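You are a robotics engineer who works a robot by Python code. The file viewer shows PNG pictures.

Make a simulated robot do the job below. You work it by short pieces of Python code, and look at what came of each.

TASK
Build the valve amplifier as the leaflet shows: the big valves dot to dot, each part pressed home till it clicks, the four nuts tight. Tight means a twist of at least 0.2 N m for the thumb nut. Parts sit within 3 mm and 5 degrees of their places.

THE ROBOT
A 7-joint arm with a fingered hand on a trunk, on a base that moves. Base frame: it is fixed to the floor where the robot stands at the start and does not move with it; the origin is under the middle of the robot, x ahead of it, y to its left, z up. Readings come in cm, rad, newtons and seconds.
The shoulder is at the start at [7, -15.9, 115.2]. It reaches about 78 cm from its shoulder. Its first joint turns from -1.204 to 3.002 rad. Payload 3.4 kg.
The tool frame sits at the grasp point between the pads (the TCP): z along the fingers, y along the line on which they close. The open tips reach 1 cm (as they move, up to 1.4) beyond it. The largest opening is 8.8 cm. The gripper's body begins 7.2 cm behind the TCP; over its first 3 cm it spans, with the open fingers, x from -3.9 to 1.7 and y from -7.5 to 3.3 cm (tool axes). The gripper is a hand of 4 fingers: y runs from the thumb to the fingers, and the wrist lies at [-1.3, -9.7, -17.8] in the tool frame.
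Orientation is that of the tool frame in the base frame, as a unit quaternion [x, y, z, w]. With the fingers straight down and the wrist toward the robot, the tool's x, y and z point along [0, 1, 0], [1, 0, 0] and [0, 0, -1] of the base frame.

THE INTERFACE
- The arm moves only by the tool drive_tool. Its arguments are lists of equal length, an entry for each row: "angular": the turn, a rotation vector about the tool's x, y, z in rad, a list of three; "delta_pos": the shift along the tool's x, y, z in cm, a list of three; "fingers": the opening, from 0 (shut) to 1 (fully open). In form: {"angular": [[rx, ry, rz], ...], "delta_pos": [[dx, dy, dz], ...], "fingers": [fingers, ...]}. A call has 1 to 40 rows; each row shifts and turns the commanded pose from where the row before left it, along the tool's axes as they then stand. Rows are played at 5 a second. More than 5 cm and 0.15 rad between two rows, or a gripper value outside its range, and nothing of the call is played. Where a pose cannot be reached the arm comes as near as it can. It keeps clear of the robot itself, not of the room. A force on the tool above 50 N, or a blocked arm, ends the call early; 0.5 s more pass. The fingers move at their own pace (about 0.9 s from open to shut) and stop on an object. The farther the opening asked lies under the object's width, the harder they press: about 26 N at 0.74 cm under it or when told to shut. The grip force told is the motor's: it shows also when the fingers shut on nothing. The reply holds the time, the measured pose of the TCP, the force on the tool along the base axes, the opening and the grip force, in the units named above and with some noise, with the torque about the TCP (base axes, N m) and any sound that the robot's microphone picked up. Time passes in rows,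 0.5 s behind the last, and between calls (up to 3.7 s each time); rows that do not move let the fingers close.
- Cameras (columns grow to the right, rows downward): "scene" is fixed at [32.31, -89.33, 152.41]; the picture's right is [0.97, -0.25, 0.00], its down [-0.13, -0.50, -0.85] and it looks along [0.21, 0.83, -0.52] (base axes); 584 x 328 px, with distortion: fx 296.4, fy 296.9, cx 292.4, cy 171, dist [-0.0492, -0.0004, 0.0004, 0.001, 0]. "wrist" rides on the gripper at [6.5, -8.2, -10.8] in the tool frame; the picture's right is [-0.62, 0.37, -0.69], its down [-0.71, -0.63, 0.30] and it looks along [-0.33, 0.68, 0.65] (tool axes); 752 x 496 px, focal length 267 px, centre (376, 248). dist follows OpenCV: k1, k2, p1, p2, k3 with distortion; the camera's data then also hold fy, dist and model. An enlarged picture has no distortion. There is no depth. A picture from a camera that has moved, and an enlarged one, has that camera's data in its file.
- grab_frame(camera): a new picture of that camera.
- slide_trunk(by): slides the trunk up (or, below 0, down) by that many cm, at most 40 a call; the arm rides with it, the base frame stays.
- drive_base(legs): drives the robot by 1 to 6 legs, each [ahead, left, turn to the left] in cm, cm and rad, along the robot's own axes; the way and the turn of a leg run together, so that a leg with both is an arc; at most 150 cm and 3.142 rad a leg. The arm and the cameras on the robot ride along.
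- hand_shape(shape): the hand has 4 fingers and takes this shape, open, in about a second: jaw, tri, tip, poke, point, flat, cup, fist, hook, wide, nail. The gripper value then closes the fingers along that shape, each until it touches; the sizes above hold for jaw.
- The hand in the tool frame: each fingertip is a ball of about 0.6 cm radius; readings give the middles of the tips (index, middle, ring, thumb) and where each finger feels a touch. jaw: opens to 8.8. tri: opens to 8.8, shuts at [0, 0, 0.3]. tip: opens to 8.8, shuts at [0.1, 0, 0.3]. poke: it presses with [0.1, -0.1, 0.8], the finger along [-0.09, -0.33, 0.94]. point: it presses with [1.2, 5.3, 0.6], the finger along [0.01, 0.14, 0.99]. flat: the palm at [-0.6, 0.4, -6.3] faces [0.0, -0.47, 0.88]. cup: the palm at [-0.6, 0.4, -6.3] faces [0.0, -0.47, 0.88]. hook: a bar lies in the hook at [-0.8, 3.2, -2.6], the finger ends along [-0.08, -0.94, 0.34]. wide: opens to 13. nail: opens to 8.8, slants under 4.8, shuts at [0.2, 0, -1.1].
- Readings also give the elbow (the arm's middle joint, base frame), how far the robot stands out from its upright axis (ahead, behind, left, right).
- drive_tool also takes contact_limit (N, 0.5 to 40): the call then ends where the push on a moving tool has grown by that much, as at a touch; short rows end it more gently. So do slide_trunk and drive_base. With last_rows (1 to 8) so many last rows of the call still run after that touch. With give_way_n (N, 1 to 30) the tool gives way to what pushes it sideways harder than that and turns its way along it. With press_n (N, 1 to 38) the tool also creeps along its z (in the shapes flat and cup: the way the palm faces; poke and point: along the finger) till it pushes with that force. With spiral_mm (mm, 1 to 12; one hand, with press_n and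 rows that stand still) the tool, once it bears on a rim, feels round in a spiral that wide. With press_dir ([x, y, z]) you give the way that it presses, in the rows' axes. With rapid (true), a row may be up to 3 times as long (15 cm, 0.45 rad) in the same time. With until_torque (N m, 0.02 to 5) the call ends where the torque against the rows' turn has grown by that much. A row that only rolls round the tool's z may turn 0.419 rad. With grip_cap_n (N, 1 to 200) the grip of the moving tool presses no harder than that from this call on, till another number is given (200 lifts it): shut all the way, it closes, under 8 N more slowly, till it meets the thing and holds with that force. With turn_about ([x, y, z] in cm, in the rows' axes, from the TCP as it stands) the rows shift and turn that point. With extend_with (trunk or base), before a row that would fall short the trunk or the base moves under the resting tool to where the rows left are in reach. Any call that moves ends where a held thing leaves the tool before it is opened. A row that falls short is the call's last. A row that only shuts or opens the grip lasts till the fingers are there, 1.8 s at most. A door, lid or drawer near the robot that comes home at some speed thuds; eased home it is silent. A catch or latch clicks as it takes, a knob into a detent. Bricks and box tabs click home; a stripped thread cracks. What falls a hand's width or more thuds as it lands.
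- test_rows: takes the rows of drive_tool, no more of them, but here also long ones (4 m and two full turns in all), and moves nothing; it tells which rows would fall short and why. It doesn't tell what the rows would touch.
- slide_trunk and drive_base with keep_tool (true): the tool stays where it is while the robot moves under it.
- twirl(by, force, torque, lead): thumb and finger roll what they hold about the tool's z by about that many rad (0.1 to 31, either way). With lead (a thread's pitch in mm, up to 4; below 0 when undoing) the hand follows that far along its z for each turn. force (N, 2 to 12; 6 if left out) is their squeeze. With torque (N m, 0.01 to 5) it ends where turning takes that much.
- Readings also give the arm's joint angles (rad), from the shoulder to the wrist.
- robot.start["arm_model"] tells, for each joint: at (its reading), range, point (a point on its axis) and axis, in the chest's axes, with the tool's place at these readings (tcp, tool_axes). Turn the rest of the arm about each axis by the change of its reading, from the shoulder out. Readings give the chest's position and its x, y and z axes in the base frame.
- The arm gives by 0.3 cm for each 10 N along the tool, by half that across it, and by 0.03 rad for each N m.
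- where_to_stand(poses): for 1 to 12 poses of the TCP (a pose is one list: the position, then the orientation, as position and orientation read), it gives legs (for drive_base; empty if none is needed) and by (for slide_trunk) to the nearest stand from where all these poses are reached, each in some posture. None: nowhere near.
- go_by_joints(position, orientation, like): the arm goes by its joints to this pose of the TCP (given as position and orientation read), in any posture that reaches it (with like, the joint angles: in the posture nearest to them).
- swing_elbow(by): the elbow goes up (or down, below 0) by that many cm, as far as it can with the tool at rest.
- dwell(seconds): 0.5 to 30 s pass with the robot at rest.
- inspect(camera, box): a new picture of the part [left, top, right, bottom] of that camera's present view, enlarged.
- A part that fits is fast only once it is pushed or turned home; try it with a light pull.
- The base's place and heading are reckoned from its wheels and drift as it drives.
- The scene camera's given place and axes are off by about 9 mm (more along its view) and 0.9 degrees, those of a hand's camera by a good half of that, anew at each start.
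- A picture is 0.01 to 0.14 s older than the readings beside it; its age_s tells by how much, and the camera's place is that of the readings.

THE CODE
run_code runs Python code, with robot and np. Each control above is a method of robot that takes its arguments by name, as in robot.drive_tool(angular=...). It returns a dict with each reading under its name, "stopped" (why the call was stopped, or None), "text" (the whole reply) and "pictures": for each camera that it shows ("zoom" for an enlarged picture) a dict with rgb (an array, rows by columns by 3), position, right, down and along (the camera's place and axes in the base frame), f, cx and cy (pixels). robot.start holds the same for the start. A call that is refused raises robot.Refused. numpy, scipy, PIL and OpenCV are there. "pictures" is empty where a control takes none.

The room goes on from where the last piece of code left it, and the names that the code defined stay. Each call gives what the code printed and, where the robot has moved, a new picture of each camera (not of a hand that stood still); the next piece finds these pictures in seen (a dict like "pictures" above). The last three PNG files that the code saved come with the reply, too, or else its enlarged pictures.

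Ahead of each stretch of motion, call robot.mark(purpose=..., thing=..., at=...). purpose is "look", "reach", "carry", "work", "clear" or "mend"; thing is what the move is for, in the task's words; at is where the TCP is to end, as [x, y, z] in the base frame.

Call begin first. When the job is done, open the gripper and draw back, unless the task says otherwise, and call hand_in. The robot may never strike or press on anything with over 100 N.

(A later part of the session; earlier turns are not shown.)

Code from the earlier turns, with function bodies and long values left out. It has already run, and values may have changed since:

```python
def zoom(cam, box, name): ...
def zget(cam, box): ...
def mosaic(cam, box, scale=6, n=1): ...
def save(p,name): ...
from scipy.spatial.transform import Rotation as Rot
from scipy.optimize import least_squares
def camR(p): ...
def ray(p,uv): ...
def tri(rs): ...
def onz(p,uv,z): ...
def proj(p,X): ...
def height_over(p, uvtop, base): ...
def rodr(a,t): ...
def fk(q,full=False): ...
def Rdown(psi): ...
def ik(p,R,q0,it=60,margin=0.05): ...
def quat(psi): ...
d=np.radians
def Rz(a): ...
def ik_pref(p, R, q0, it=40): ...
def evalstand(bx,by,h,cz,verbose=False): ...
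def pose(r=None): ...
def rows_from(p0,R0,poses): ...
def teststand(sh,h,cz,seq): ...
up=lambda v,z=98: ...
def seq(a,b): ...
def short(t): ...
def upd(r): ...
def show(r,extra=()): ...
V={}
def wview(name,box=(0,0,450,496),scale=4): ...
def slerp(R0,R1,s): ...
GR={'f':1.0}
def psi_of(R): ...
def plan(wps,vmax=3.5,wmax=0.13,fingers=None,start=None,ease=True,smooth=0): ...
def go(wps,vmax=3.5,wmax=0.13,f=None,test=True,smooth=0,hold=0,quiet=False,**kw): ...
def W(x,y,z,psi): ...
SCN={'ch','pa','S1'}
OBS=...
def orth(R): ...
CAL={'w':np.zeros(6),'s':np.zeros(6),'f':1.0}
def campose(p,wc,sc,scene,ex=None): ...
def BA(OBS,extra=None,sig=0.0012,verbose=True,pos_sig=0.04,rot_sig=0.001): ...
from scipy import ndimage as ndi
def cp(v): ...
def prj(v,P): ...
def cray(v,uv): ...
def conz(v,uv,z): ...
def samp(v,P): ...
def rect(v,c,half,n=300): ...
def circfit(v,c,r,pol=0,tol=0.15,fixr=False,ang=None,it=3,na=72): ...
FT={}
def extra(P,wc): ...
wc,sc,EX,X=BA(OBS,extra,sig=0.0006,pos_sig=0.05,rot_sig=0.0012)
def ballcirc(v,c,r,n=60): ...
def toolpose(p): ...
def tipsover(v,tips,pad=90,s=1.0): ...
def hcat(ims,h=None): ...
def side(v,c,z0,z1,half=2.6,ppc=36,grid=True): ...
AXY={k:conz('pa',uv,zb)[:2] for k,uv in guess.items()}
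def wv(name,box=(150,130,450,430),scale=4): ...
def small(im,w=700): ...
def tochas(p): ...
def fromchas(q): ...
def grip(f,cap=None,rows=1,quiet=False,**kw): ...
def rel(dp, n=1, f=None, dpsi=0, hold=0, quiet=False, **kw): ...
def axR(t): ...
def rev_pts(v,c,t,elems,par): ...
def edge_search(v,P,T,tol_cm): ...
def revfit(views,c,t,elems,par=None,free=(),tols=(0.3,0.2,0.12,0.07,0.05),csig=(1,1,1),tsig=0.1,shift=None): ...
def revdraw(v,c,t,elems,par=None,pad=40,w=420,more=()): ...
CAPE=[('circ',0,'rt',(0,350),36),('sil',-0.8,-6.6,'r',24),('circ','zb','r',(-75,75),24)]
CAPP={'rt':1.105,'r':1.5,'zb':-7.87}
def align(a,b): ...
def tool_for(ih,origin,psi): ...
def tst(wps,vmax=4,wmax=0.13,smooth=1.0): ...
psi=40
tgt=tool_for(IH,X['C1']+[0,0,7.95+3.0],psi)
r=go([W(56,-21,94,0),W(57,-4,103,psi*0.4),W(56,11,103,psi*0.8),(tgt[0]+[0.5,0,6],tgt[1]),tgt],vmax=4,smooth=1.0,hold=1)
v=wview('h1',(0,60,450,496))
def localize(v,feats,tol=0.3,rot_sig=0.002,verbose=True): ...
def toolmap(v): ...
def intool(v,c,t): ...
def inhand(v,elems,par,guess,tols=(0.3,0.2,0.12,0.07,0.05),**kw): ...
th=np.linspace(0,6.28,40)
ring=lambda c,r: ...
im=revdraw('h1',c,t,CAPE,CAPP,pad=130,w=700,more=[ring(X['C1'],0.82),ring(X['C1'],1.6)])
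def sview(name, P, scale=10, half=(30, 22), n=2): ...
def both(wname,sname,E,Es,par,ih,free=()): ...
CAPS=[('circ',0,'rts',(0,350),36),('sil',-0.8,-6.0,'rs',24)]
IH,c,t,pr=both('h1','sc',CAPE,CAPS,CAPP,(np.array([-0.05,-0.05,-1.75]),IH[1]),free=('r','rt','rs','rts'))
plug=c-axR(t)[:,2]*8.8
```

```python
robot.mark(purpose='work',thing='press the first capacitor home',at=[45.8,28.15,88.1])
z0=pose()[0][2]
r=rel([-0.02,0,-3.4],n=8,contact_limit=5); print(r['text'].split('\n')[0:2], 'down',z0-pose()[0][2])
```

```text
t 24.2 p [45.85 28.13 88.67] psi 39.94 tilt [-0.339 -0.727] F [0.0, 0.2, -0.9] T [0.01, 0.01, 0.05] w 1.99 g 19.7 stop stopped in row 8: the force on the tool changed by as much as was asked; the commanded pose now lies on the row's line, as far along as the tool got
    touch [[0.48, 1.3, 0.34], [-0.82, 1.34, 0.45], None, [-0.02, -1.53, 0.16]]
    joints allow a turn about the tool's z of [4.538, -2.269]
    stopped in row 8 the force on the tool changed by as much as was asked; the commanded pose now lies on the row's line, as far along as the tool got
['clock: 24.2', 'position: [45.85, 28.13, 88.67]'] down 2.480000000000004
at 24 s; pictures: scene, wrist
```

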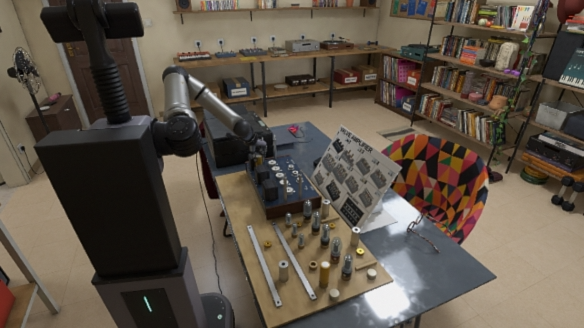

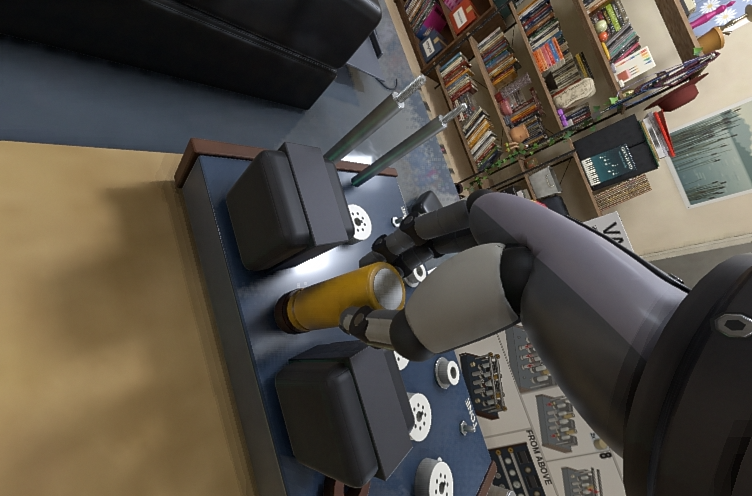

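```python
v=wview('h2',(150,130,450,496)); localize('h2',['S4','S5','s3'],verbose=False)
ih,c,t=inhand('h2',CAPE,pr,IH); print('bottom over seat',c-axR(t)[:,2]*7.95-X['C1'])
r=grip(0,rows=6,press_n=14); print(r['text'][-400:])
v=wview('h3',(150,130,450,496)); localize('h3',['S4','S5','s3'],verbose=False)
ih,c,t=inhand('h3',CAPE,pr,IH); print('bottom over seat',c-axR(t)[:,2]*7.95-X['C1'])
save(hcat([revdraw('h2',c,t,CAPE,pr,pad=100,w=500),revdraw('h3',c,t,CAPE,pr,pad=100,w=500)]),'o.png')
```

```text
loc h2 [-0.046 -0.013  0.014] [ 0.022  0.008 -0.043] res mm 0.050520344659626536 2
inhand [-0.026 -0.141 -1.867] tilt deg [-0.656 -1.013] (0.0051, 0.89) world tilt [ 0.04  -0.454]
bottom over seat [-0.094  0.012  0.536]
t 26.0 p [45.92 28.23 88.29] psi 39.94 tilt [-0.042 -0.36 ] F [0.7, 0.1, 9.2] T [0.01, -0.01, 0.03] w 2.0 g 20.2 stop None
    mean force [0.13, 0.45, 9.55]
    touch [[0.49, 1.29, 0.31], [-0.75, 1.27, 0.53], None, [-0.02, -1.64, 0.3]]
    joints allow a turn about the tool's z of [4.538, -2.269]
    fingertips [[0.67, 1.56, 0.34], [-0.86, 1.48, 0.27], [-2.15, -0.4, -5.49], [0.1, -1.92, 0.28]]
nt angles: [2.04, -0.239, -0.817, 2.21, 2.475, -0.646, -1.716]
elbow: [18.03, 24.04, 126.02]
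joints allow a turn about the tool's z of: [4.538, -2.269]
trunk travel left (down, up): [-77.6, 6.4]
robot x, y, heading: [3.99, -7.04, 1.489]
stands out: [42.4, 23.4, 25.8, 43.4]
chest position: [4.32, -7.34, 115.3]
chest axes: [[0.0794, 0.9968, 0.0002], [-0.9968, 0.0794, 0.0002], [0.0002, -0.0002, 1.0]]
loc h3 [ 0.03  -0.055  0.072] [-0.017 -0.019 -0.007] res mm 0.006787343060394685 1
inhand [ 0.004 -0.149 -1.937] tilt deg [-0.192 -0.778] (0.0038, 0.93) world tilt [-0.316 -0.13 ]
bottom over seat [-0.067  0.019  0.157]
at 26 s; pictures: scene, wrist, o.png
```

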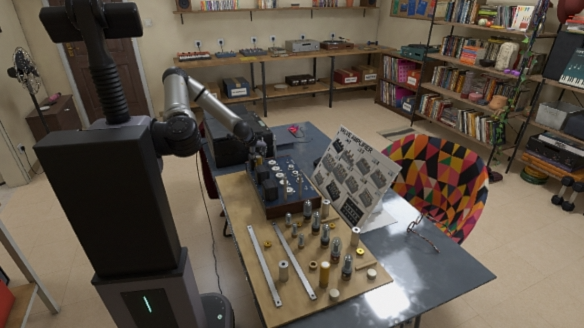

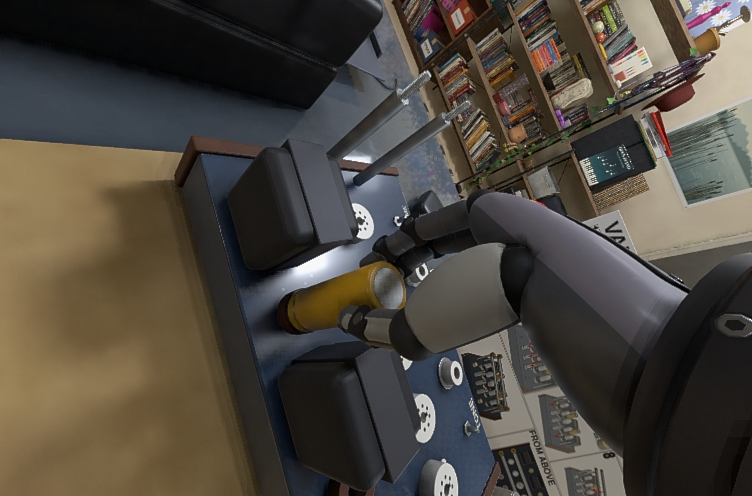

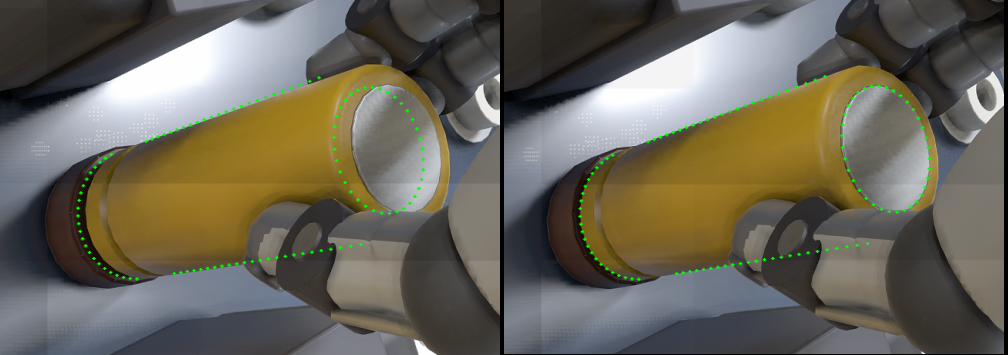

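```python
r=grip(0,rows=6,press_n=20); print(r['text'][:700])
```

```text
t 27.6 p [45.91 28.12 88.05] psi 39.79 tilt [ 0.263 -0.25 ] F [1.0, -0.3, 20.2] T [-0.01, -0.02, -0.09] w 1.97 g 19.9 stop None
    mean force [0.72, 0.08, 15.75]
    touch [[0.58, 1.27, 0.26], [-0.47, 1.33, 0.57], None, [0.12, -1.62, 0.21]]
    joints allow a turn about the tool's z of [4.538, -2.269]
    heard snap
    fingertips [[0.67, 1.56, 0.34], [-0.71, 1.58, 0.38], [-2.15, -0.4, -5.49], [0.1, -1.92, 0.28]]
clock: 27.6
position: [45.91, 28.12, 88.05]
orientation: [0.424, 0.905, -0.001, 0.003]
contact_force: [1.0, -0.3, 20.2]
mean force: [0.72, 0.08, 15.75]
wrist_torque: [-0.01, -0.02, -0.09]
width: 1.97
grasp_force: 19.9
shape: tri
fingertips: [[0.67, 1.56, 0.34], [-0.71, 1.58, 0.38], [-2.15, -0.4, -5.49], [0.1, -1.92, 0.28]]
touch: [[0.58, 1.27, 0.26], [-0.47, 1.33, 0.57], -, [0.12, -1.62, 0.21]]
joint angles: [2.023, -0.239, -0.819, 2.203, 2.494, -0.653, -1.717]
elbow: [17.88, 24.19, 125.93]
joints allow a turn about the tool's z of: [4.538, -2.269]
trunk travel left (down, up): [-77.6, 6.4]
robot x, y, heading: [3.99, -7.04, 1.489]
stands out: [42.4, 23.5, 25.8, 43.4]
chest position: [4.09,
at 28 s; pictures: scene, wrist
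```

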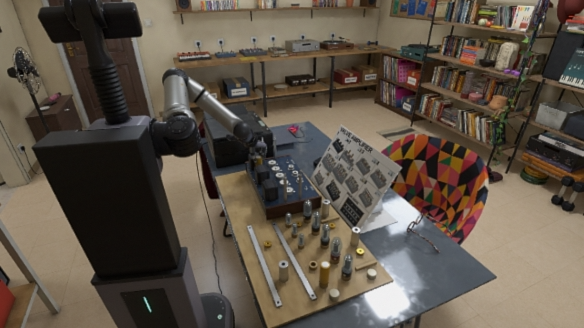

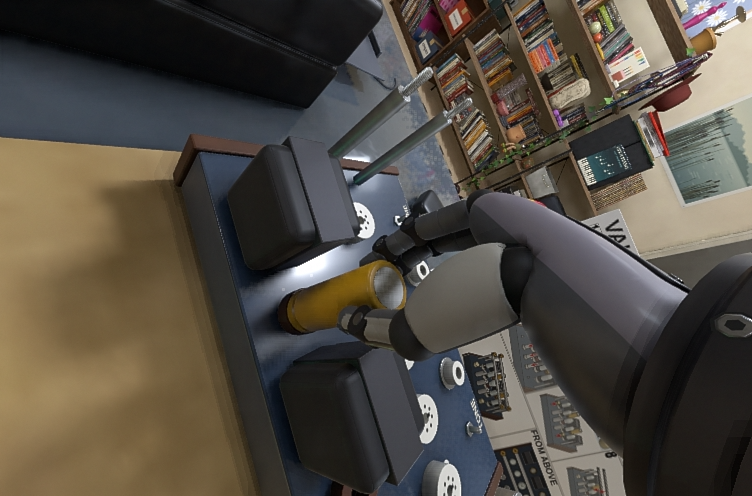

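```python
r=rel([0,0,0.9],n=2,hold=2)
robot.mark(purpose='clear',thing='first capacitor',at=[46,28,93])
r=grip(0.5)
v=wview('h4',(150,130,450,496)); localize('h4',['S4','S5','s3'],verbose=False)
ih,c,t=inhand('h4',CAPE,pr,IH); print('bottom over seat',c-axR(t)[:,2]*7.95-X['C1'])
save(revdraw('h4',c,t,CAPE,pr,pad=100,w=400),'o.png')
c=X['cap2']
print(tst([W(46,28,94,40),W(55,14,98,25),W(57,-4,98,10),W(c[0],c[1],88,-5)]))
```

```text
t 28.5 p [45.84 28.18 88.05] psi 39.84 tilt [-0.188 -0.671] F [0.3, -1.9, 2.3] T [0.01, -0.01, -0.04] w 1.86 g 20.1 stop None
    mean force [-0.18, -0.64, 3.72]
    touch [[0.65, 1.11, 0.41], [-0.46, 1.3, 0.5], None, [0.09, -1.6, 0.22]]
    joints allow a turn about the tool's z of [4.538, -2.269]
t 29.9 p [45.87 28.09 87.96] psi 39.94 tilt [-0.284 -0.879] F [-0.4, -0.1, -0.3] T [0.01, 0.0, 0.02] w 4.38 g 0.0 stop None
    mean force [-0.21, -0.53, 1.14]
    joints allow a turn about the tool's z of [4.538, -2.269]
    fingertips [[0.7, 2.79, 0.36], [-0.67, 2.86, 0.32], [-2.1, -0.58, -4.77], [0.0, -2.87, 0.29]]
loc h4 [ 0.187 -0.203  0.019] [ 0.041 -0.023 -0.031] res mm 0.12060888009528264 2
inhand [ 0.068 -0.174 -2.063] tilt deg [ 0.026 -1.034] (0.0035, 0.86) world tilt [-0.483  0.059]
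bottom over seat [-0.043  0.011 -0.069]
(None, 19)
at 30 s; pictures: scene, wrist, o.png
```

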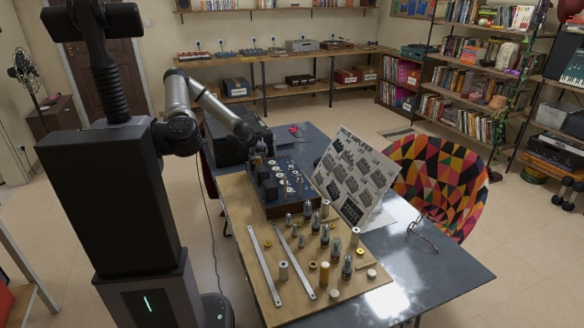

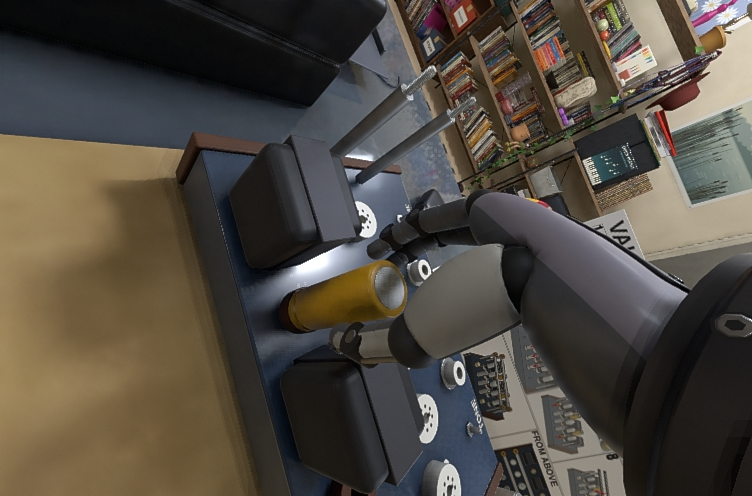

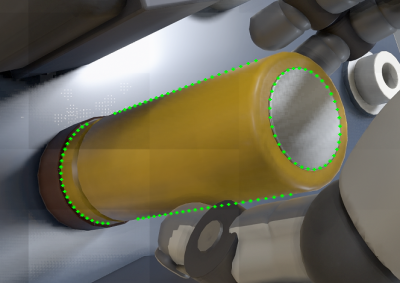

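```python
CAPP.update(r=1.485,rt=1.085,zb=-7.85)
c=X['cap2']
robot.mark(purpose='reach',thing='second capacitor',at=[c[0],c[1],82.5])
r=go([W(45.9,28.1,94.5,40),W(55,14,98.5,25),W(57,-4,98.5,10),W(c[0],c[1]+3,90,-5),W(c[0],c[1],86.5,-5)],vmax=4,smooth=0.7,hold=1,f=0.56); print(r['joint angles'],r['elbow'])
v=wv('p'); p,R=toolpose(v)
cc,rr,e=circfit('p',c,1.1,0,tol=0.35,it=5); print(cc,rr,e,'tool',p)
cc,t,pr_,q=revfit(['p'],cc,[0,0],CAPE,CAPP,free=('rt','r','zb'),csig=(1,1,0.002),tsig=0.001); print(cc,pr_,q)
assert q[0]<0.01
r=rel([cc[0]-p[0],cc[1]-p[1],82.45-p[2]],n=4,hold=1)
v=wv('p2'); p,R=toolpose(v); c2,t,pr_,q=revfit(['p2'],cc,[0,0],CAPE,CAPP,free=('rt','r','zb'),csig=(1,1,0.002),tsig=0.001); print('rel',c2-p,pr_,q)
save(revdraw('p2',c2,t,CAPE,pr_,pad=120,w=400),'o.png')
```

```text
t 34.5 p [ 57.24 -31.69  86.05] psi -4.78 tilt [0.26  0.395] F [0.4, -0.3, 0.6] T [0.0, -0.03, 0.01] w 4.93 g 0.0 stop None
    joints allow a turn about the tool's z of [1.047, -1.92]
    err [ 0.086  0.077 -0.45 ] [ 0.394 -0.261  0.218]
[2.52, 1.503, -2.108, 1.695, 2.246, -1.288, -1.878] [48.68, -5.3, 115.4]
[ 57.299 -31.748  84.04 ] 1.103158614713169 0.008110495000537732 tool [ 57.273 -31.772  86.204]
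[ 57.302 -31.751  84.04 ] {'rt': np.float64(1.10883347417954), 'r': np.float64(1.5114288415387802), 'zb': np.float64(-7.855886623099951), 'rts': 1.08, 'rs': 1.47} (0.0038, 0.99)
t 36.6 p [ 57.14 -31.89  82.29] psi -4.78 tilt [0.253 0.233] F [-0.2, 0.6, 0.8] T [0.0, 0.02, 0.02] w 4.93 g 0.0 stop None
    joints allow a turn about the tool's z of [1.222, -1.745]
rel [ 0.103 -0.011  1.604] {'rt': np.float64(1.1074181626899755), 'r': np.float64(1.5116627219100756), 'zb': np.float64(-7.8810834157927525), 'rts': 1.08, 'rs': 1.47} (0.0026, 0.99)
at 37 s; pictures: scene, wrist, o.png
```

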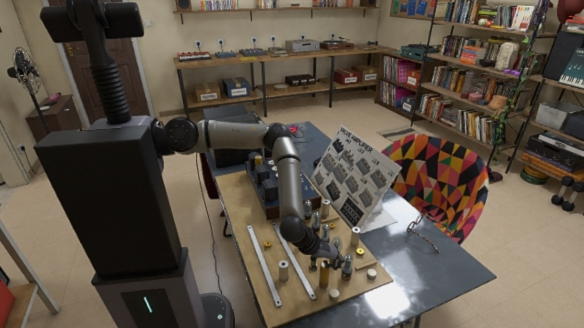

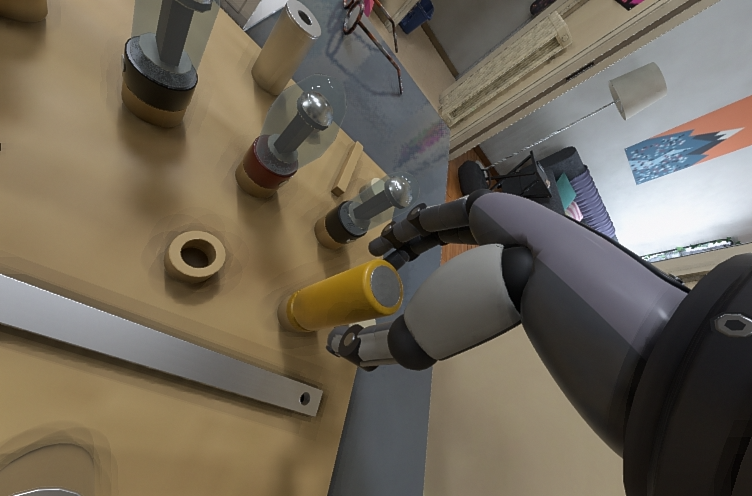

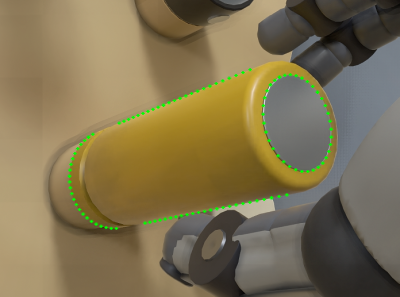

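```python
r=grip(0,cap=20)
robot.mark(purpose='carry',thing='second capacitor',at=[47.2,15.9,88.2])
IH=(np.array([-0.03,-0.08,-1.75]),np.array([0,0,-1.]))
psi=40; p=pose()[0]
tgt=tool_for(IH,X['C2']+[0,0,7.95+2.6],psi)
r=rel([0,0,3],n=3,quiet=True)
r=go([W(p[0],p[1]+3,93,0),W(57,-5,103,psi*0.4),W(54,9,103,psi*0.8),(tgt[0]+[0.5,0,6.5],tgt[1]),tgt],vmax=4,smooth=0.9,hold=2); print(r['joint angles'],r['elbow'],r['fingertips'])
v=wview('h1',(100,100,450,496)); localize('h1',['S1','S2','S3','S5','s1','s2',('C2',(100,260))])
sview('sc',X['C2']+[0,0,7])
IH,c,t,pr=both('h1','sc',CAPE,CAPS,CAPP,IH,free=('r','rt','rs','rts'))
plug=c-axR(t)[:,2]*8.8; print('plug',plug,plug-X['C2'])
save(hcat([revdraw('h1',c,t,CAPE,pr,pad=100,w=500,more=[ring(X['C2'],0.82)]),revdraw('sc',c,t,CAPS,pr,pad=60,w=400)]),'o.png')
```

```text
t 38.2 p [ 57.14 -31.9   82.26] psi -4.78 tilt [0.253 0.233] F [-0.4, 0.5, 0.1] T [0.03, 0.01, 0.0] w 2.19 g 19.9 stop None
    mean force [0.12, 0.0, 0.04]
    touch [[0.77, 1.21, 0.32], [-0.59, 1.36, 0.34], None, [0.01, -1.49, 0.2]]
    joints allow a turn about the tool's z of [1.222, -1.745]
    fingertips [[0.77, 1.56, 0.33], [-0.83, 1.55, 0.25], [-2.09, -0.64, -4.85], [-0.06, -1.91, 0.17]]
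t 44.1 p [47.49 16.21 90.84] psi 39.69 tilt [-0.152 -0.055] F [-0.1, -0.3, -0.1] T [0.03, 0.0, 0.0] w 1.91 g 19.7 stop None
    mean force [0.14, -0.05, -1.13]
    touch [[0.71, 1.36, 0.34], [-0.65, 1.28, 0.33], None, [-0.04, -1.49, 0.21]]
    joints allow a turn about the tool's z of [3.665, -1.571]
    err [ 0.267  0.238 -0.054] [-0.055  0.152 -0.311]
[1.909, -0.143, -1.107, 2.492, 2.416, -1.129, -1.85] [21.21, 25.38, 123.34] [[0.74, 1.47, 0.27], [-0.73, 1.6, 0.35], [-1.98, -0.33, -5.54], [-0.06, -1.91, 0.17]]
   S1 [ 0.048 -0.009] r 1.785 e 0.008
   S2 [ 0.037 -0.017] r 1.788 e 0.005
   S3 [ 0.041 -0.031] r 1.790 e 0.006
   S5 [ 0.05  -0.042] r 1.799 e 0.010
   s1 [ 0.065 -0.014] r 0.623 e 0.004
   s2 [ 0.063 -0.028] r 0.620 e 0.005
   C2 [-0.001 -0.037] r 0.820 e 0.004
loc h1 [ 0.018  0.028 -0.011] [0.002 0.071 0.035] res mm 0.18388821551862625 7
inhand [ 0.114 -0.031 -1.895] tilt deg [-0.066  0.484] (0.0081, 0.78) world tilt [0.619 0.254] {'r': 1.487, 'rt': 1.18, 'rs': 1.527, 'rts': 1.251}
plug [47.291 16.106 83.88 ] [0.11  0.208 1.785]
at 44 s; pictures: scene, wrist, o.png
```

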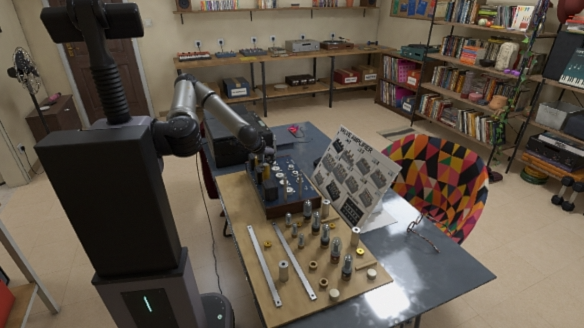

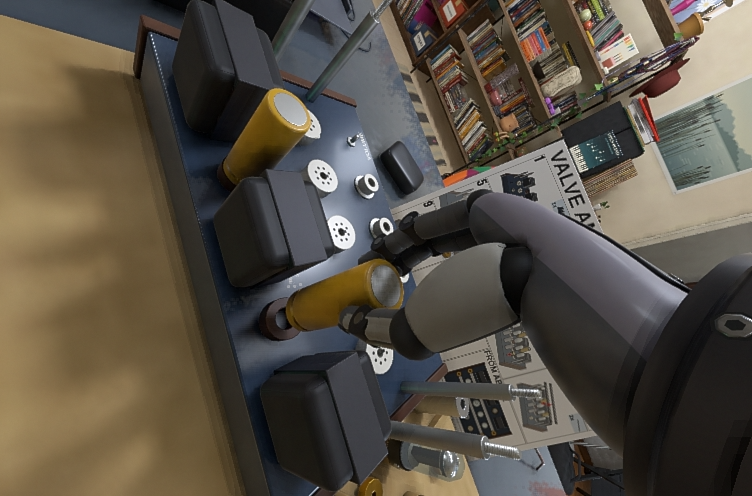

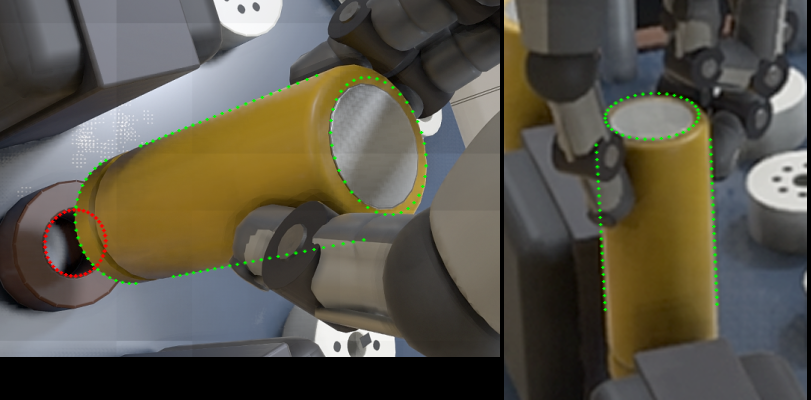

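```python
IH0=(np.array([-0.03,-0.08,-1.7]),np.array([0,0,-1.]))
ih,c,t=inhand('h1',CAPE,CAPP,IH0); print(c-axR(t)[:,2]*8.8-X['C2'])
CAPS=[('sil',-0.8,-6.0,'rs',30)]
IH,c,t,pr=both('h1','sc',CAPE,CAPS,CAPP,ih,free=('r','rs'))
plug=c-axR(t)[:,2]*8.8; print('plug',plug,plug-X['C2'])
save(hcat([revdraw('h1',c,t,CAPE,pr,pad=100,w=500,more=[ring(X['C2'],0.82)]),revdraw('sc',c,t,CAPS,pr,pad=60,w=400)]),'o.png')
```

```text
inhand [ 0.114 -0.017 -1.782] tilt deg [0.181 0.279] (0.0062, 0.96) world tilt [0.304 0.313]
[0.169 0.209 1.673]
inhand [ 0.136 -0.051 -1.822] tilt deg [0.21  0.185] (0.0078, 0.91) world tilt [0.213 0.276] {'r': 1.483, 'rs': 1.532}
plug [47.324 16.107 83.807] [0.143 0.209 1.713]
at 44 s; pictures: o.png
```

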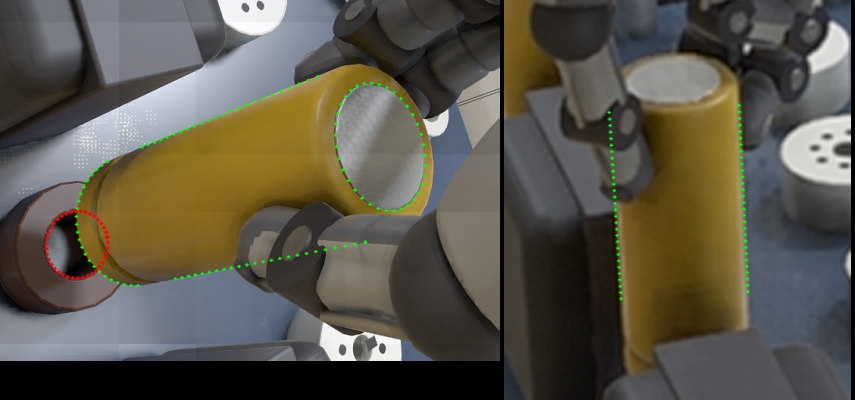

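```python
r=rel([-0.15,-0.21,-1.0],n=2,hold=1)
v=wview('h1',(100,100,450,496)); localize('h1',['S2','S3','S5','s1','s2',('C2',(120,240))],verbose=False)
ih,c,t=inhand('h1',CAPE,CAPP,IH); off=c-axR(t)[:,2]*8.8-X['C2']; print(off)
def heard(r): return r.get('heard')
if np.hypot(*off[:2])<0.15:
    robot.mark(purpose='work',thing='press the second capacitor home',at=[47.3,16.0,88.1])
    z0=pose()[0][2]
    r=rel([-off[0],-off[1],-0.3],n=1,quiet=True)
    r=rel([0,0,-1.7],n=4,contact_limit=5); print('down',z0-pose()[0][2])
    if z0-pose()[0][2]>0.85:
        r=grip(0,rows=9,press_n=20)
```

```text
t 45.1 p [47.24 15.83 89.8 ] psi 39.69 tilt [-0.152 -0.055] F [-0.1, 0.1, -0.2] T [-0.01, -0.02, 0.0] w 1.91 g 19.7 stop None
    touch [[0.7, 1.32, 0.33], [-0.65, 1.32, 0.26], None, [0.02, -1.53, 0.17]]
    joints allow a turn about the tool's z of [3.665, -1.571]
loc h1 [ 0.042 -0.092  0.083] [-0.015  0.027  0.011] res mm 0.06715804813195995 5
inhand [ 0.121 -0.026 -1.792] tilt deg [0.227 0.235] (0.0058, 0.93) world tilt [0.137 0.342]
[ 0.043 -0.058  0.644]
t 47.0 p [47.36 15.82 88.58] psi 39.69 tilt [-0.201 -0.159] F [-0.4, -0.8, -4.9] T [0.01, 0.03, -0.04] w 1.92 g 20.0 stop stopped in row 4: the force on the tool changed by as much as was asked; the commanded pose now lies on the row's line, as far along as the tool got
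    touch [[0.73, 1.29, 0.27], [-0.44, 1.25, 0.42], None, [0.01, -1.66, 0.19]]
    joints allow a turn about the tool's z of [3.665, -1.571]
    stopped in row 4 the force on the tool changed by as much as was asked; the commanded pose now lies on the row's line, as far along as the tool got
down 1.2199999999999989
t 49.2 p [47.42 15.95 87.85] psi 39.84 tilt [0.194 0.415] F [-3.3, 2.1, 19.2] T [-0.02, 0.03, 0.06] w 2.02 g 20.1 stop None
    mean force [-1.3, 0.3, 13.36]
    touch [[0.61, 1.23, 0.24], [-0.6, 1.17, 0.39], None, [-0.06, -1.56, 0.19]]
    joints allow a turn about the tool's z of [3.665, -1.571]
    heard snap
    fingertips [[0.7, 1.57, 0.32], [-0.81, 1.47, 0.22], [-1.98, -0.33, -5.54], [-0.14, -1.89, 0.17]]
at 49 s; pictures: scene, wrist, 748_zoom.png, 749_zoom.png, 750_zoom.png
```

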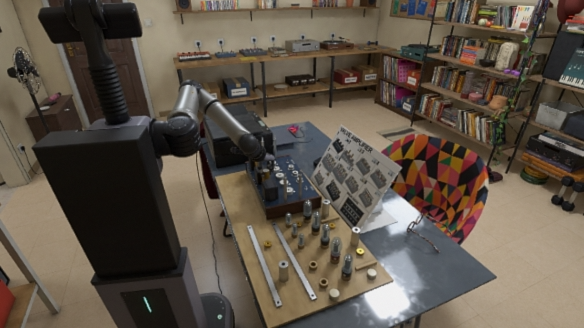

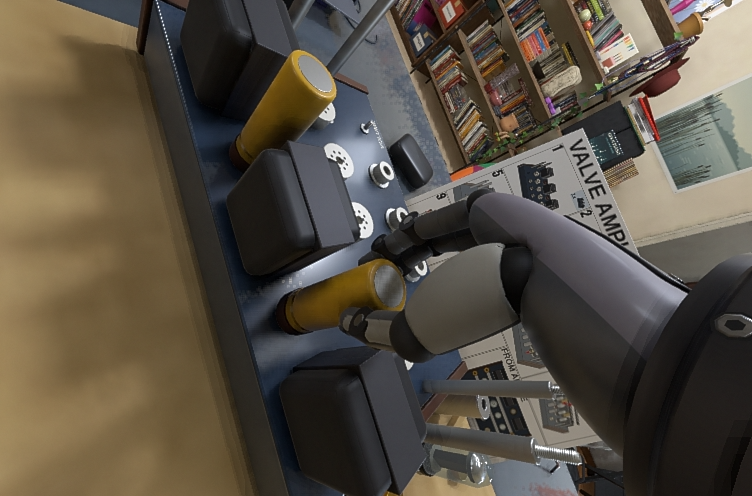

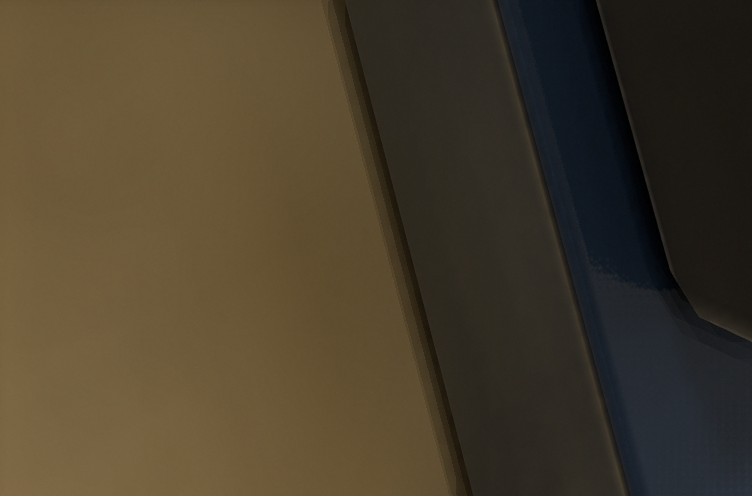

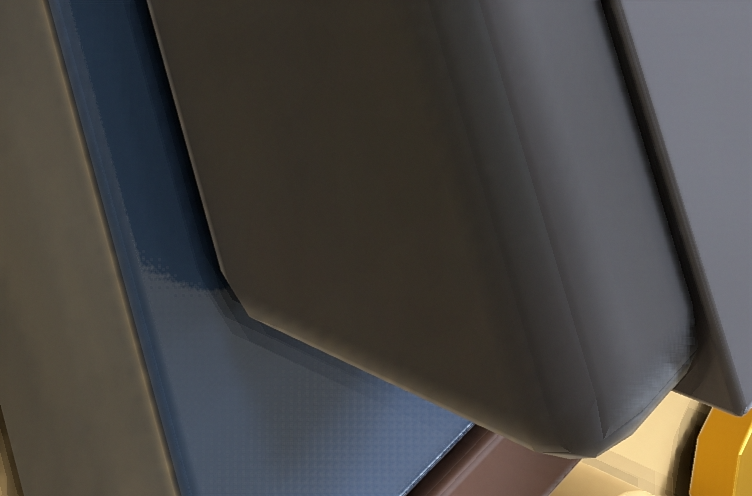

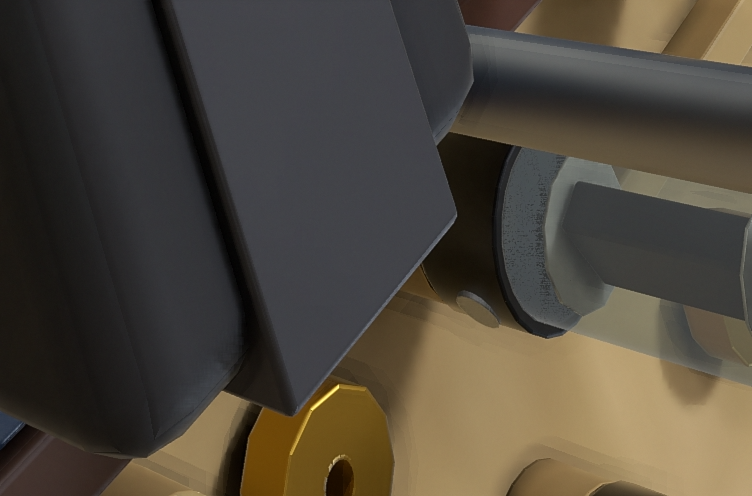

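```python
r=rel([0,0,0.9],n=2,quiet=True)
robot.mark(purpose='clear',thing='second capacitor',at=[47.2,15.9,94])
r=grip(0.5)
FT['cap1']=FT['cap2']=(1.1,0)
for n in ('n1','n2','n3','n4'): FT[n]=(0.33,1)
for n in ('can1','can2','can3'): FT[n]=(0.595,1)
for n in ('barA_n','barB_n','barB_f'): FT[n]=(0.405,1)
localize('e',['cap1','n3','n4','barB_n'],verbose=False); localize('f',['cap1','n4'],verbose=False); localize('p',['cap2','barB_n','n4','can2'],verbose=False)
VB=[('circ','zt','rb',(-100,100),30),('sil',0.25,1.6,'rb',8),('circ',0,'rb',(-70,70),20)]
VP={'zt':1.8,'rb':1.64}
VA={}
for n,vs in {'r':['e','f','p','w0','pa'],'v4':['d','e','p','w0','pa'],'v3':['c','d','e','f','pa'],'v2':['c','d','e','pa'],'v1':['c','d','pa']}.items():
    c,t,pr,q=revfit(vs,np.r_[AXY[n],76.25],[0,0],VB,VP,free=('zt','rb'),tsig=0.001,tols=(0.25,0.2,0.12,0.07,0.05)); VA[n]=c
    dd=X[n+'dot']-c; print(n,c,pr,q,'dot az',np.degrees(np.arctan2(dd[1],dd[0])),np.hypot(*dd[:2]),dd[2])
ims=[side('e',VA['r'],74,87.5,ppc=40),side('f',VA['r'],74,87.5,ppc=40),side('p',VA['r'],74,87.5,ppc=40),side('f',VA['v3'],74,87.5,ppc=40),side('p',VA['v4'],74,87.5,ppc=40),side('e',VA['v2'],74,87.5,ppc=40)]
save(hcat(ims),'o.png')
```

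```text
t 51.3 p [47.56 15.71 88.11] psi 39.69 tilt [-0.207  0.097] F [0.6, 0.6, -0.3] T [0.0, 0.02, 0.01] w 4.37 g 0.1 stop None
    mean force [-0.86, 0.37, 0.4]
    joints allow a turn about the tool's z of [3.665, -1.571]
    fingertips [[0.74, 2.74, 0.25], [-0.78, 2.75, 0.24], [-2.09, -0.54, -4.65], [-0.05, -2.83, 0.17]]
loc e [-0.179 -0.08  -0.05 ] [ 0.096 -0.02  -0.099] res mm 0.06604430010333459 3
loc f [-0.066 -0.031  0.021] [0.004 0.001 0.011] res mm 0.014473396614471423 2
loc p [-0.092 -0.068 -0.077] [ 0.089 -0.02  -0.043] res mm 0.0721770679668971 2
r [ 63.945 -23.29   76.284] {'zt': np.float64(1.9448743085655151), 'rb': np.float64(1.6329188469578169)} (0.0122, 0.74) dot az -112.48907903241806 1.7417322333034901 1.0695558327865768
v4 [ 65.092 -30.626  76.286] {'zt': np.float64(2.104627773766277), 'rb': np.float64(1.6227501625675633)} (0.0156, 0.63) dot az -136.31054173453535 1.6901235748464172 1.0235762063418719
v3 [ 62.794 -15.966  76.297] {'zt': np.float64(1.940490717274755), 'rb': np.float64(1.6313968656324993)} (0.015, 0.69) dot az 138.06170926995793 1.5743615524380508 0.8202816936536124
v2 [61.643 -8.635 76.3  ] {'zt': np.float64(1.963915093043043), 'rb': np.float64(1.6323959974091333)} (0.0158, 0.7) dot az 163.71699896864996 1.6628879953905946 0.9245041439472459
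v1 [60.487 -1.306 76.299] {'zt': np.float64(2.008834774004698), 'rb': np.float64(1.6279850722984757)} (0.0131, 0.72) dot az -151.71470055212637 1.6254709132677032 0.9608959545901001
at 51 s; pictures: scene, wrist, o.png
```

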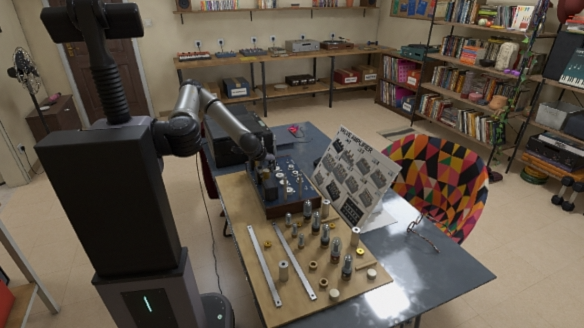

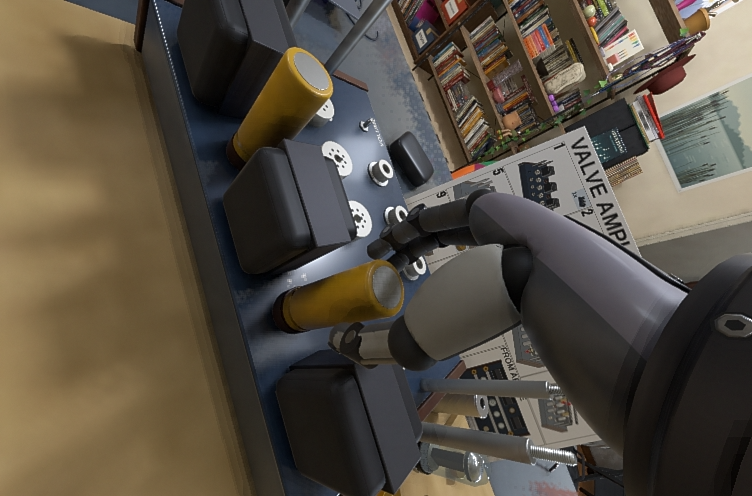

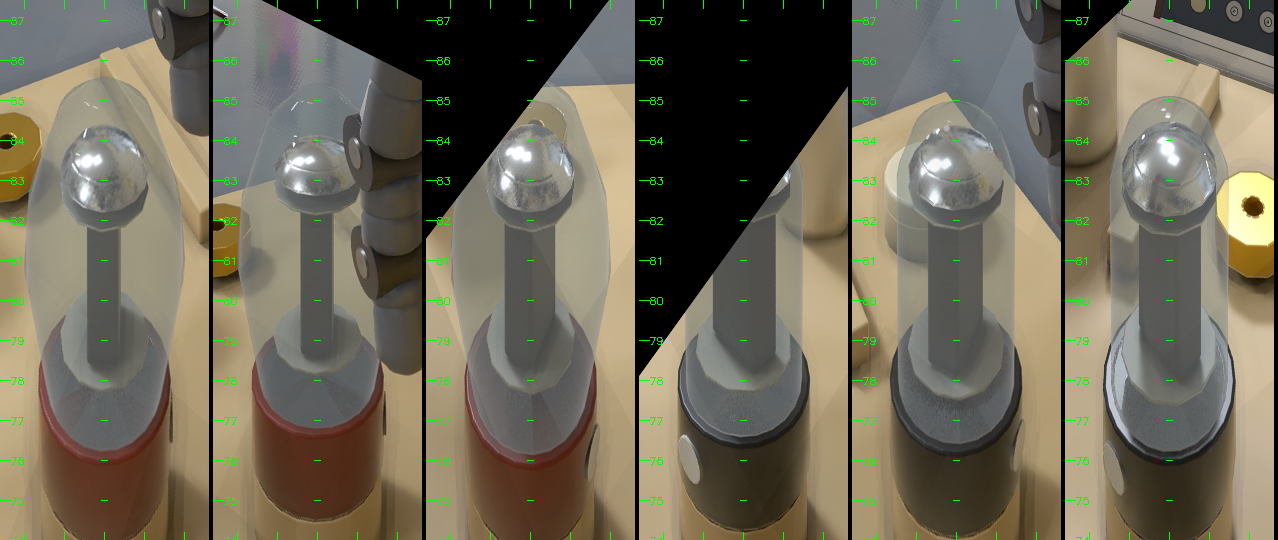

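```python
c=VA['r']; psi=-55
wp=[W(47.5,15.8,95,40),W(54,11,99,25),W(59,-4,98,-10),W(c[0],c[1]+2,90.5,psi),W(c[0],c[1],87,psi)]
print(tst(wp,smooth=0.7))
poses=wp+[W(c[0],c[1],81.6,psi),W(c[0],c[1],92,psi),W(60,-2,102,5),W(56,12,102,45),W(54.25,22.8,95,64),W(54.25,22.8,87.5,64)]
A,D=rows_from(*pose(),poses); t=robot.test_rows(angular=A,delta_pos=D,fingers=[1]*len(A))['text']; print(short(t))
if short(t) is None:
    robot.mark(purpose='reach',thing='red valve',at=[c[0],c[1],81.6])
    poses=plan(wp,4,0.13,smooth=0.7); poses+=[poses[-1]]; A,D=rows_from(*pose(),poses)
    F=[0.5]*4+[0.68]*(len(A)-4)
    r=upd(robot.drive_tool(angular=A,delta_pos=D,fingers=F)); GR['f']=0.68; show(r,['joint angles','elbow'])
    v=wview('q',(100,100,450,496)); save(small(v,700),'o.png')
```

```text
(None, 17)
('1', 'joint 4 at its end (1 is at ', '1.2 cm and 0.0 rad')
at 51 s; pictures: scene, wrist
```

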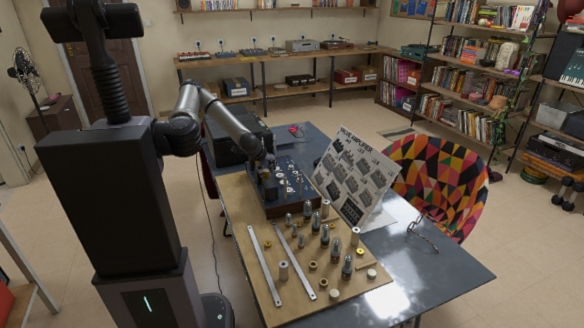

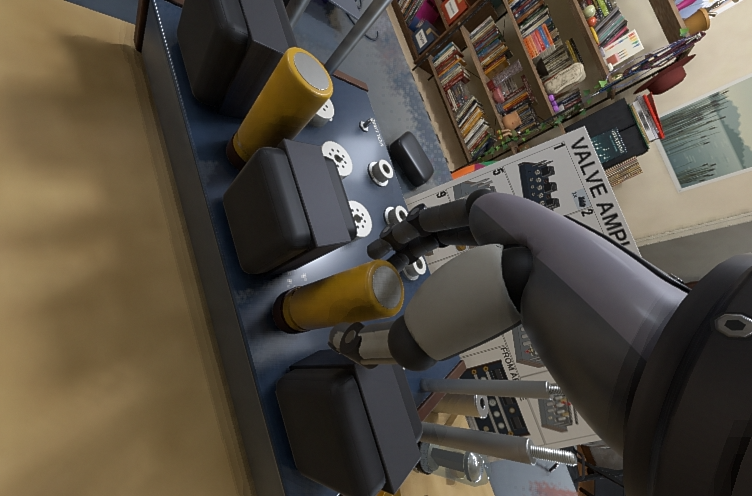

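```python
def chain(poses):
    A,D=rows_from(*pose(),poses); return short(robot.test_rows(angular=A,delta_pos=D,fingers=[1]*len(A))['text'])
def goto(wp,f0,f1,k=4,vmax=4,smooth=0.6,hold=1,wmax=0.135):
    poses=plan(wp,vmax,wmax,smooth=smooth); poses+=[poses[-1]]*hold; A,D=rows_from(*pose(),poses)
    F=([float(f0)]*k+[float(f1)]*len(A))[:len(A)]
    t=short(robot.test_rows(angular=A,delta_pos=D,fingers=F)['text'])
    if t: raise RuntimeError(str(t))
    r=upd(robot.drive_tool(angular=A,delta_pos=D,fingers=F)); GR['f']=f1; show(r,['joint angles','elbow']); return r
wp=[W(47.65,15.8,92.3,40),W(54,14,98.5,25),W(59,-3,98.5,-10),W(c[0],c[1]+2,90.5,psi),W(c[0],c[1],87,psi)]
t=chain(wp+[W(c[0],c[1],81.6,psi),W(c[0],c[1],92,psi),W(60,-2,102,5),W(56,12,102,45),W(54.25,22.8,95,64),W(54.25,22.8,87.5,64)]); print(t)
robot.mark(purpose='reach',thing='red valve',at=[c[0],c[1],81.6])
r=goto(wp,0.5,0.68,smooth=0.35)
v=wview('q',(100,100,450,496)); save(small(v,700),'o.png')
```

```text
None
t 55.3 p [ 64.09 -23.3   87.24] psi -55.09 tilt [-0.034  0.109] F [0.7, -0.4, -0.1] T [-0.01, 0.05, -0.01] w 5.81 g 0.0 stop None
    joints allow a turn about the tool's z of [0.0, -2.793]
    joint angles [2.129, 1.044, -1.492, 1.766, 1.85, -0.384, -0.675]
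    elbow [46.92, 6.57, 120.95]
at 55 s; pictures: scene, wrist, o.png
```

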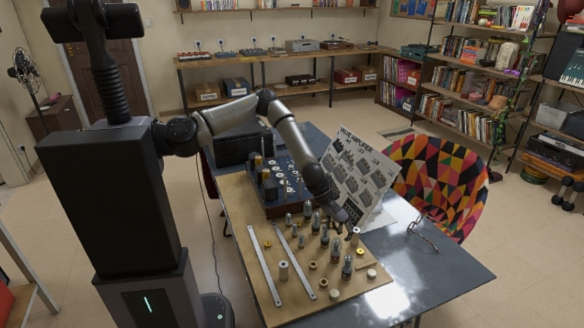

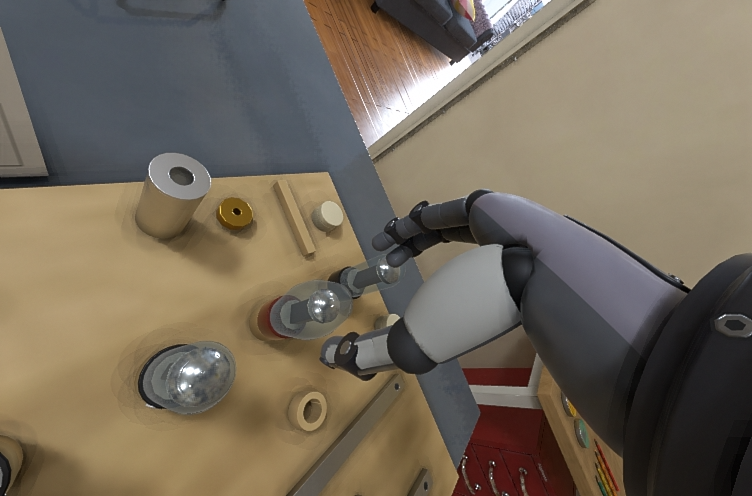

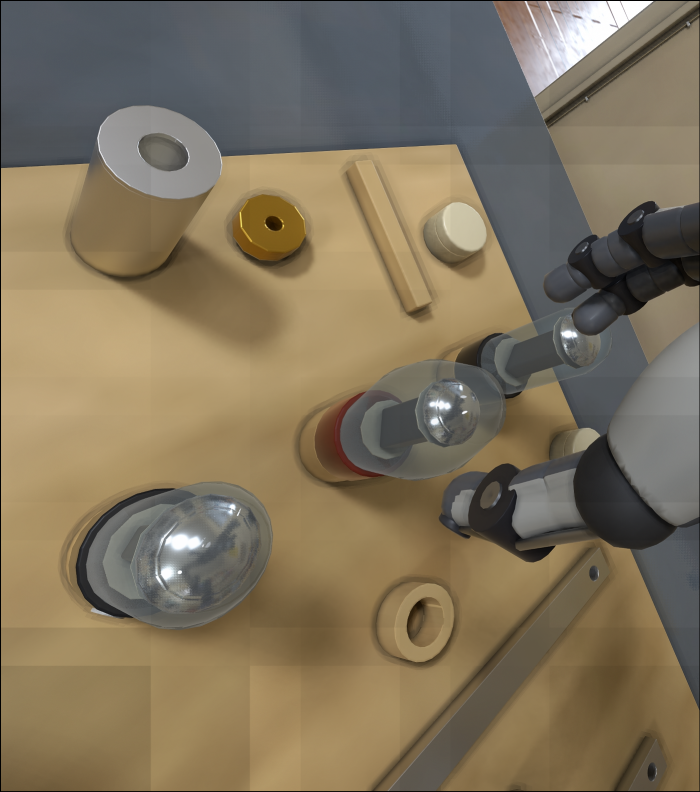

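```python
localize('q',['can2','n4','barB_n','barA_n'])
OB={k:OBS[k] for k in ('a','b','c','d','e','p','q','ch','pa','S1','w0')}
Xold=dict(X)
wc,sc,EXn,Xn=BA(OB,extra,sig=0.0006,pos_sig=0.09,rot_sig=0.0015)
print({k:(Xn[k]-Xold[k]) for k in ('S1','S5','C2','pFL','pNR','cap1','n4','n1')})
```

```text
can2 [ 0.11  -0.009] r 0.597 e 0.002
   n4 [0.093 0.002] r 0.334 e 0.002
   barB_n [0.1   0.004] r 0.377 e 0.006
   barA_n [ 0.084 -0.008] r 0.375 e 0.006
loc q [-0.115  0.016 -0.012] [-0.041 -0.037  0.01 ] res mm 0.06435431622327023 4
wrist [ 0.078  0.29  -0.026] [-0.129  0.341 -0.112] sd [0.247 0.126 0.234] [0.128 0.101 0.118]
scene [ 1.793 -0.929  1.228] [ 0.104 -1.265 -0.451]
a rms mm 0.08 worst vol 0.20 (array([-0.033, -0.032,  0.031]), array([ 0.009, -0.023, -0.   ]))
b rms mm 0.09 worst pFL 0.20 (array([ 0.094,  0.012, -0.076]), array([-0.021, -0.023,  0.015]))
c rms mm 0.08 worst vol 0.22 (array([-0.079,  0.038,  0.054]), array([ 0.005, -0.018, -0.026]))
d rms mm 0.08 worst n2 0.18 (array([ 0.098,  0.   , -0.007]), array([0.009, 0.038, 0.022]))
e rms mm 0.05 worst barB_n 0.07 (array([-0.082, -0.026, -0.024]), array([ 0.019,  0.017, -0.057]))
p rms mm 0.02 worst barB_n 0.03 (array([ 0.003, -0.004, -0.041]), array([ 0.011, -0.011,  0.002]))
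q rms mm 0.04 worst barB_n 0.07 (array([-0.003,  0.008,  0.025]), array([-0.022,  0.008,  0.032]))
ch rms mm 0.19 worst S1 0.30 
pa rms mm 0.10 worst n2 0.18 
S1 rms mm 0.38 worst pFR 0.60 
w0 rms mm 0.11 worst rdot 0.18 (array([0.373, 0.001, 0.095]), array([ 0.032, -0.052,  0.541]))
{'S1': array([ 0.015, -0.064,  0.043]), 'S5': array([ 0.032, -0.039,  0.042]), 'C2': array([ 0.04 , -0.054,  0.044]), 'pFL': array([ 0.01 , -0.061,  0.024]), 'pNR': array([ 0.029, -0.033,  0.024]), 'cap1': array([0.065, 0.   , 0.028]), 'n4': array([0.04 , 0.016, 0.048]), 'n1': array([ 0.072, -0.03 ,  0.046])}
at 55 s; pictures: none, as the robot has not moved
```

```python
def unroll(v,c,t,az,r=1.66,zc=1.0,half=0.9,n=91):
    g=np.linspace(-half,half,n); R=axR(t)@Rz(az)
    P=np.stack(np.broadcast_arrays(r+0*g[None,:],g[None,:],zc-g[:,None]),-1)@R.T+c   # tangent plane
    return samp(v,P),g
def dotaz(v,c,t,az0,r=1.68,ret=False):
    az=d(az0);zc=1.0
    for k in range(4):
        im,g=unroll(v,c,t,az,r,zc); m=im.min(2); m=ndi.gaussian_filter(m,1)
        yy,xx=np.meshgrid(g,g,indexing='ij'); near=np.hypot(xx,yy)<0.62
        j=np.unravel_index(np.argmax(np.where(near,ndi.gaussian_filter(m,8),0)),m.shape)
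        th_=(m[j]+np.percentile(m[near],8))/2
        lab,_=ndi.label((m>th_)&(np.hypot(xx-g[j[1]],yy-g[j[0]])<0.6)); mk=lab==lab[j]
        du,dz=xx[mk].mean(),yy[mk].mean(); az+=np.arctan2(du,r); zc-=dz
    o=cp(v)[0]; va=np.degrees(az-np.arctan2(o[1]-c[1],o[0]-c[0])); va=(va+180)%360-180
    out=(np.degrees(az),zc,np.sqrt(mk.sum()/np.pi)*(g[1]-g[0]),va)
    return (out,im.astype(np.uint8)) if ret else out
sview('sr',VA['r']+[0,0,3],n=3)
ims=[]
for n,az,vs in (('r',-112,('sr','pa','w0','p')),('v4',-136,('sr','pa','w0','p')),('v3',138,('c','d','e','f')),('v2',164,('c','d','e')),('v1',-152,('ch','c','d','e'))):
    for v_ in vs:
        o,im=dotaz(v_,VA[n],[0,0],az,ret=True); print(n,v_,np.round(o,2)); ims.append(im)
save(np.vstack([hcat(ims[:10]),hcat(ims[10:]+[ims[0]*0])]),'o.png')
```

```text
r sr [-111.17    1.01    0.44    3.33]
r pa [-111.17    1.      0.44    3.33]
r w0 [-64.12   0.8    0.56  86.73]
r p [-81.1    2.59   0.53  92.63]
v4 sr [-136.27    1.03    0.44  -18.18]
v4 pa [-136.01    1.01    0.44  -17.93]
v4 w0 [-136.22    1.      0.43   24.37]
v4 p [-83.72   2.46   0.55 116.34]
v3 c [138.     0.99   0.45   0.62]
v3 d [138.15   1.05   0.44 -18.91]
v3 e [135.37   1.07   0.47 -53.1 ]
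v3 f [101.99   2.24   0.56 -85.6 ]
v2 c [162.83   0.98   0.45   9.46]
v2 d [163.11   0.97   0.46 -19.71]
v2 e [  97.11    1.07    0.45 -117.28]
v1 ch [-151.3     1.01    0.48  -44.55]
v1 c [-153.62    1.11    0.43   27.13]
v1 d [-151.72    1.03    0.44   -2.81]
v1 e [-151.03    1.01    0.45  -23.8 ]
at 55 s; pictures: o.png
```

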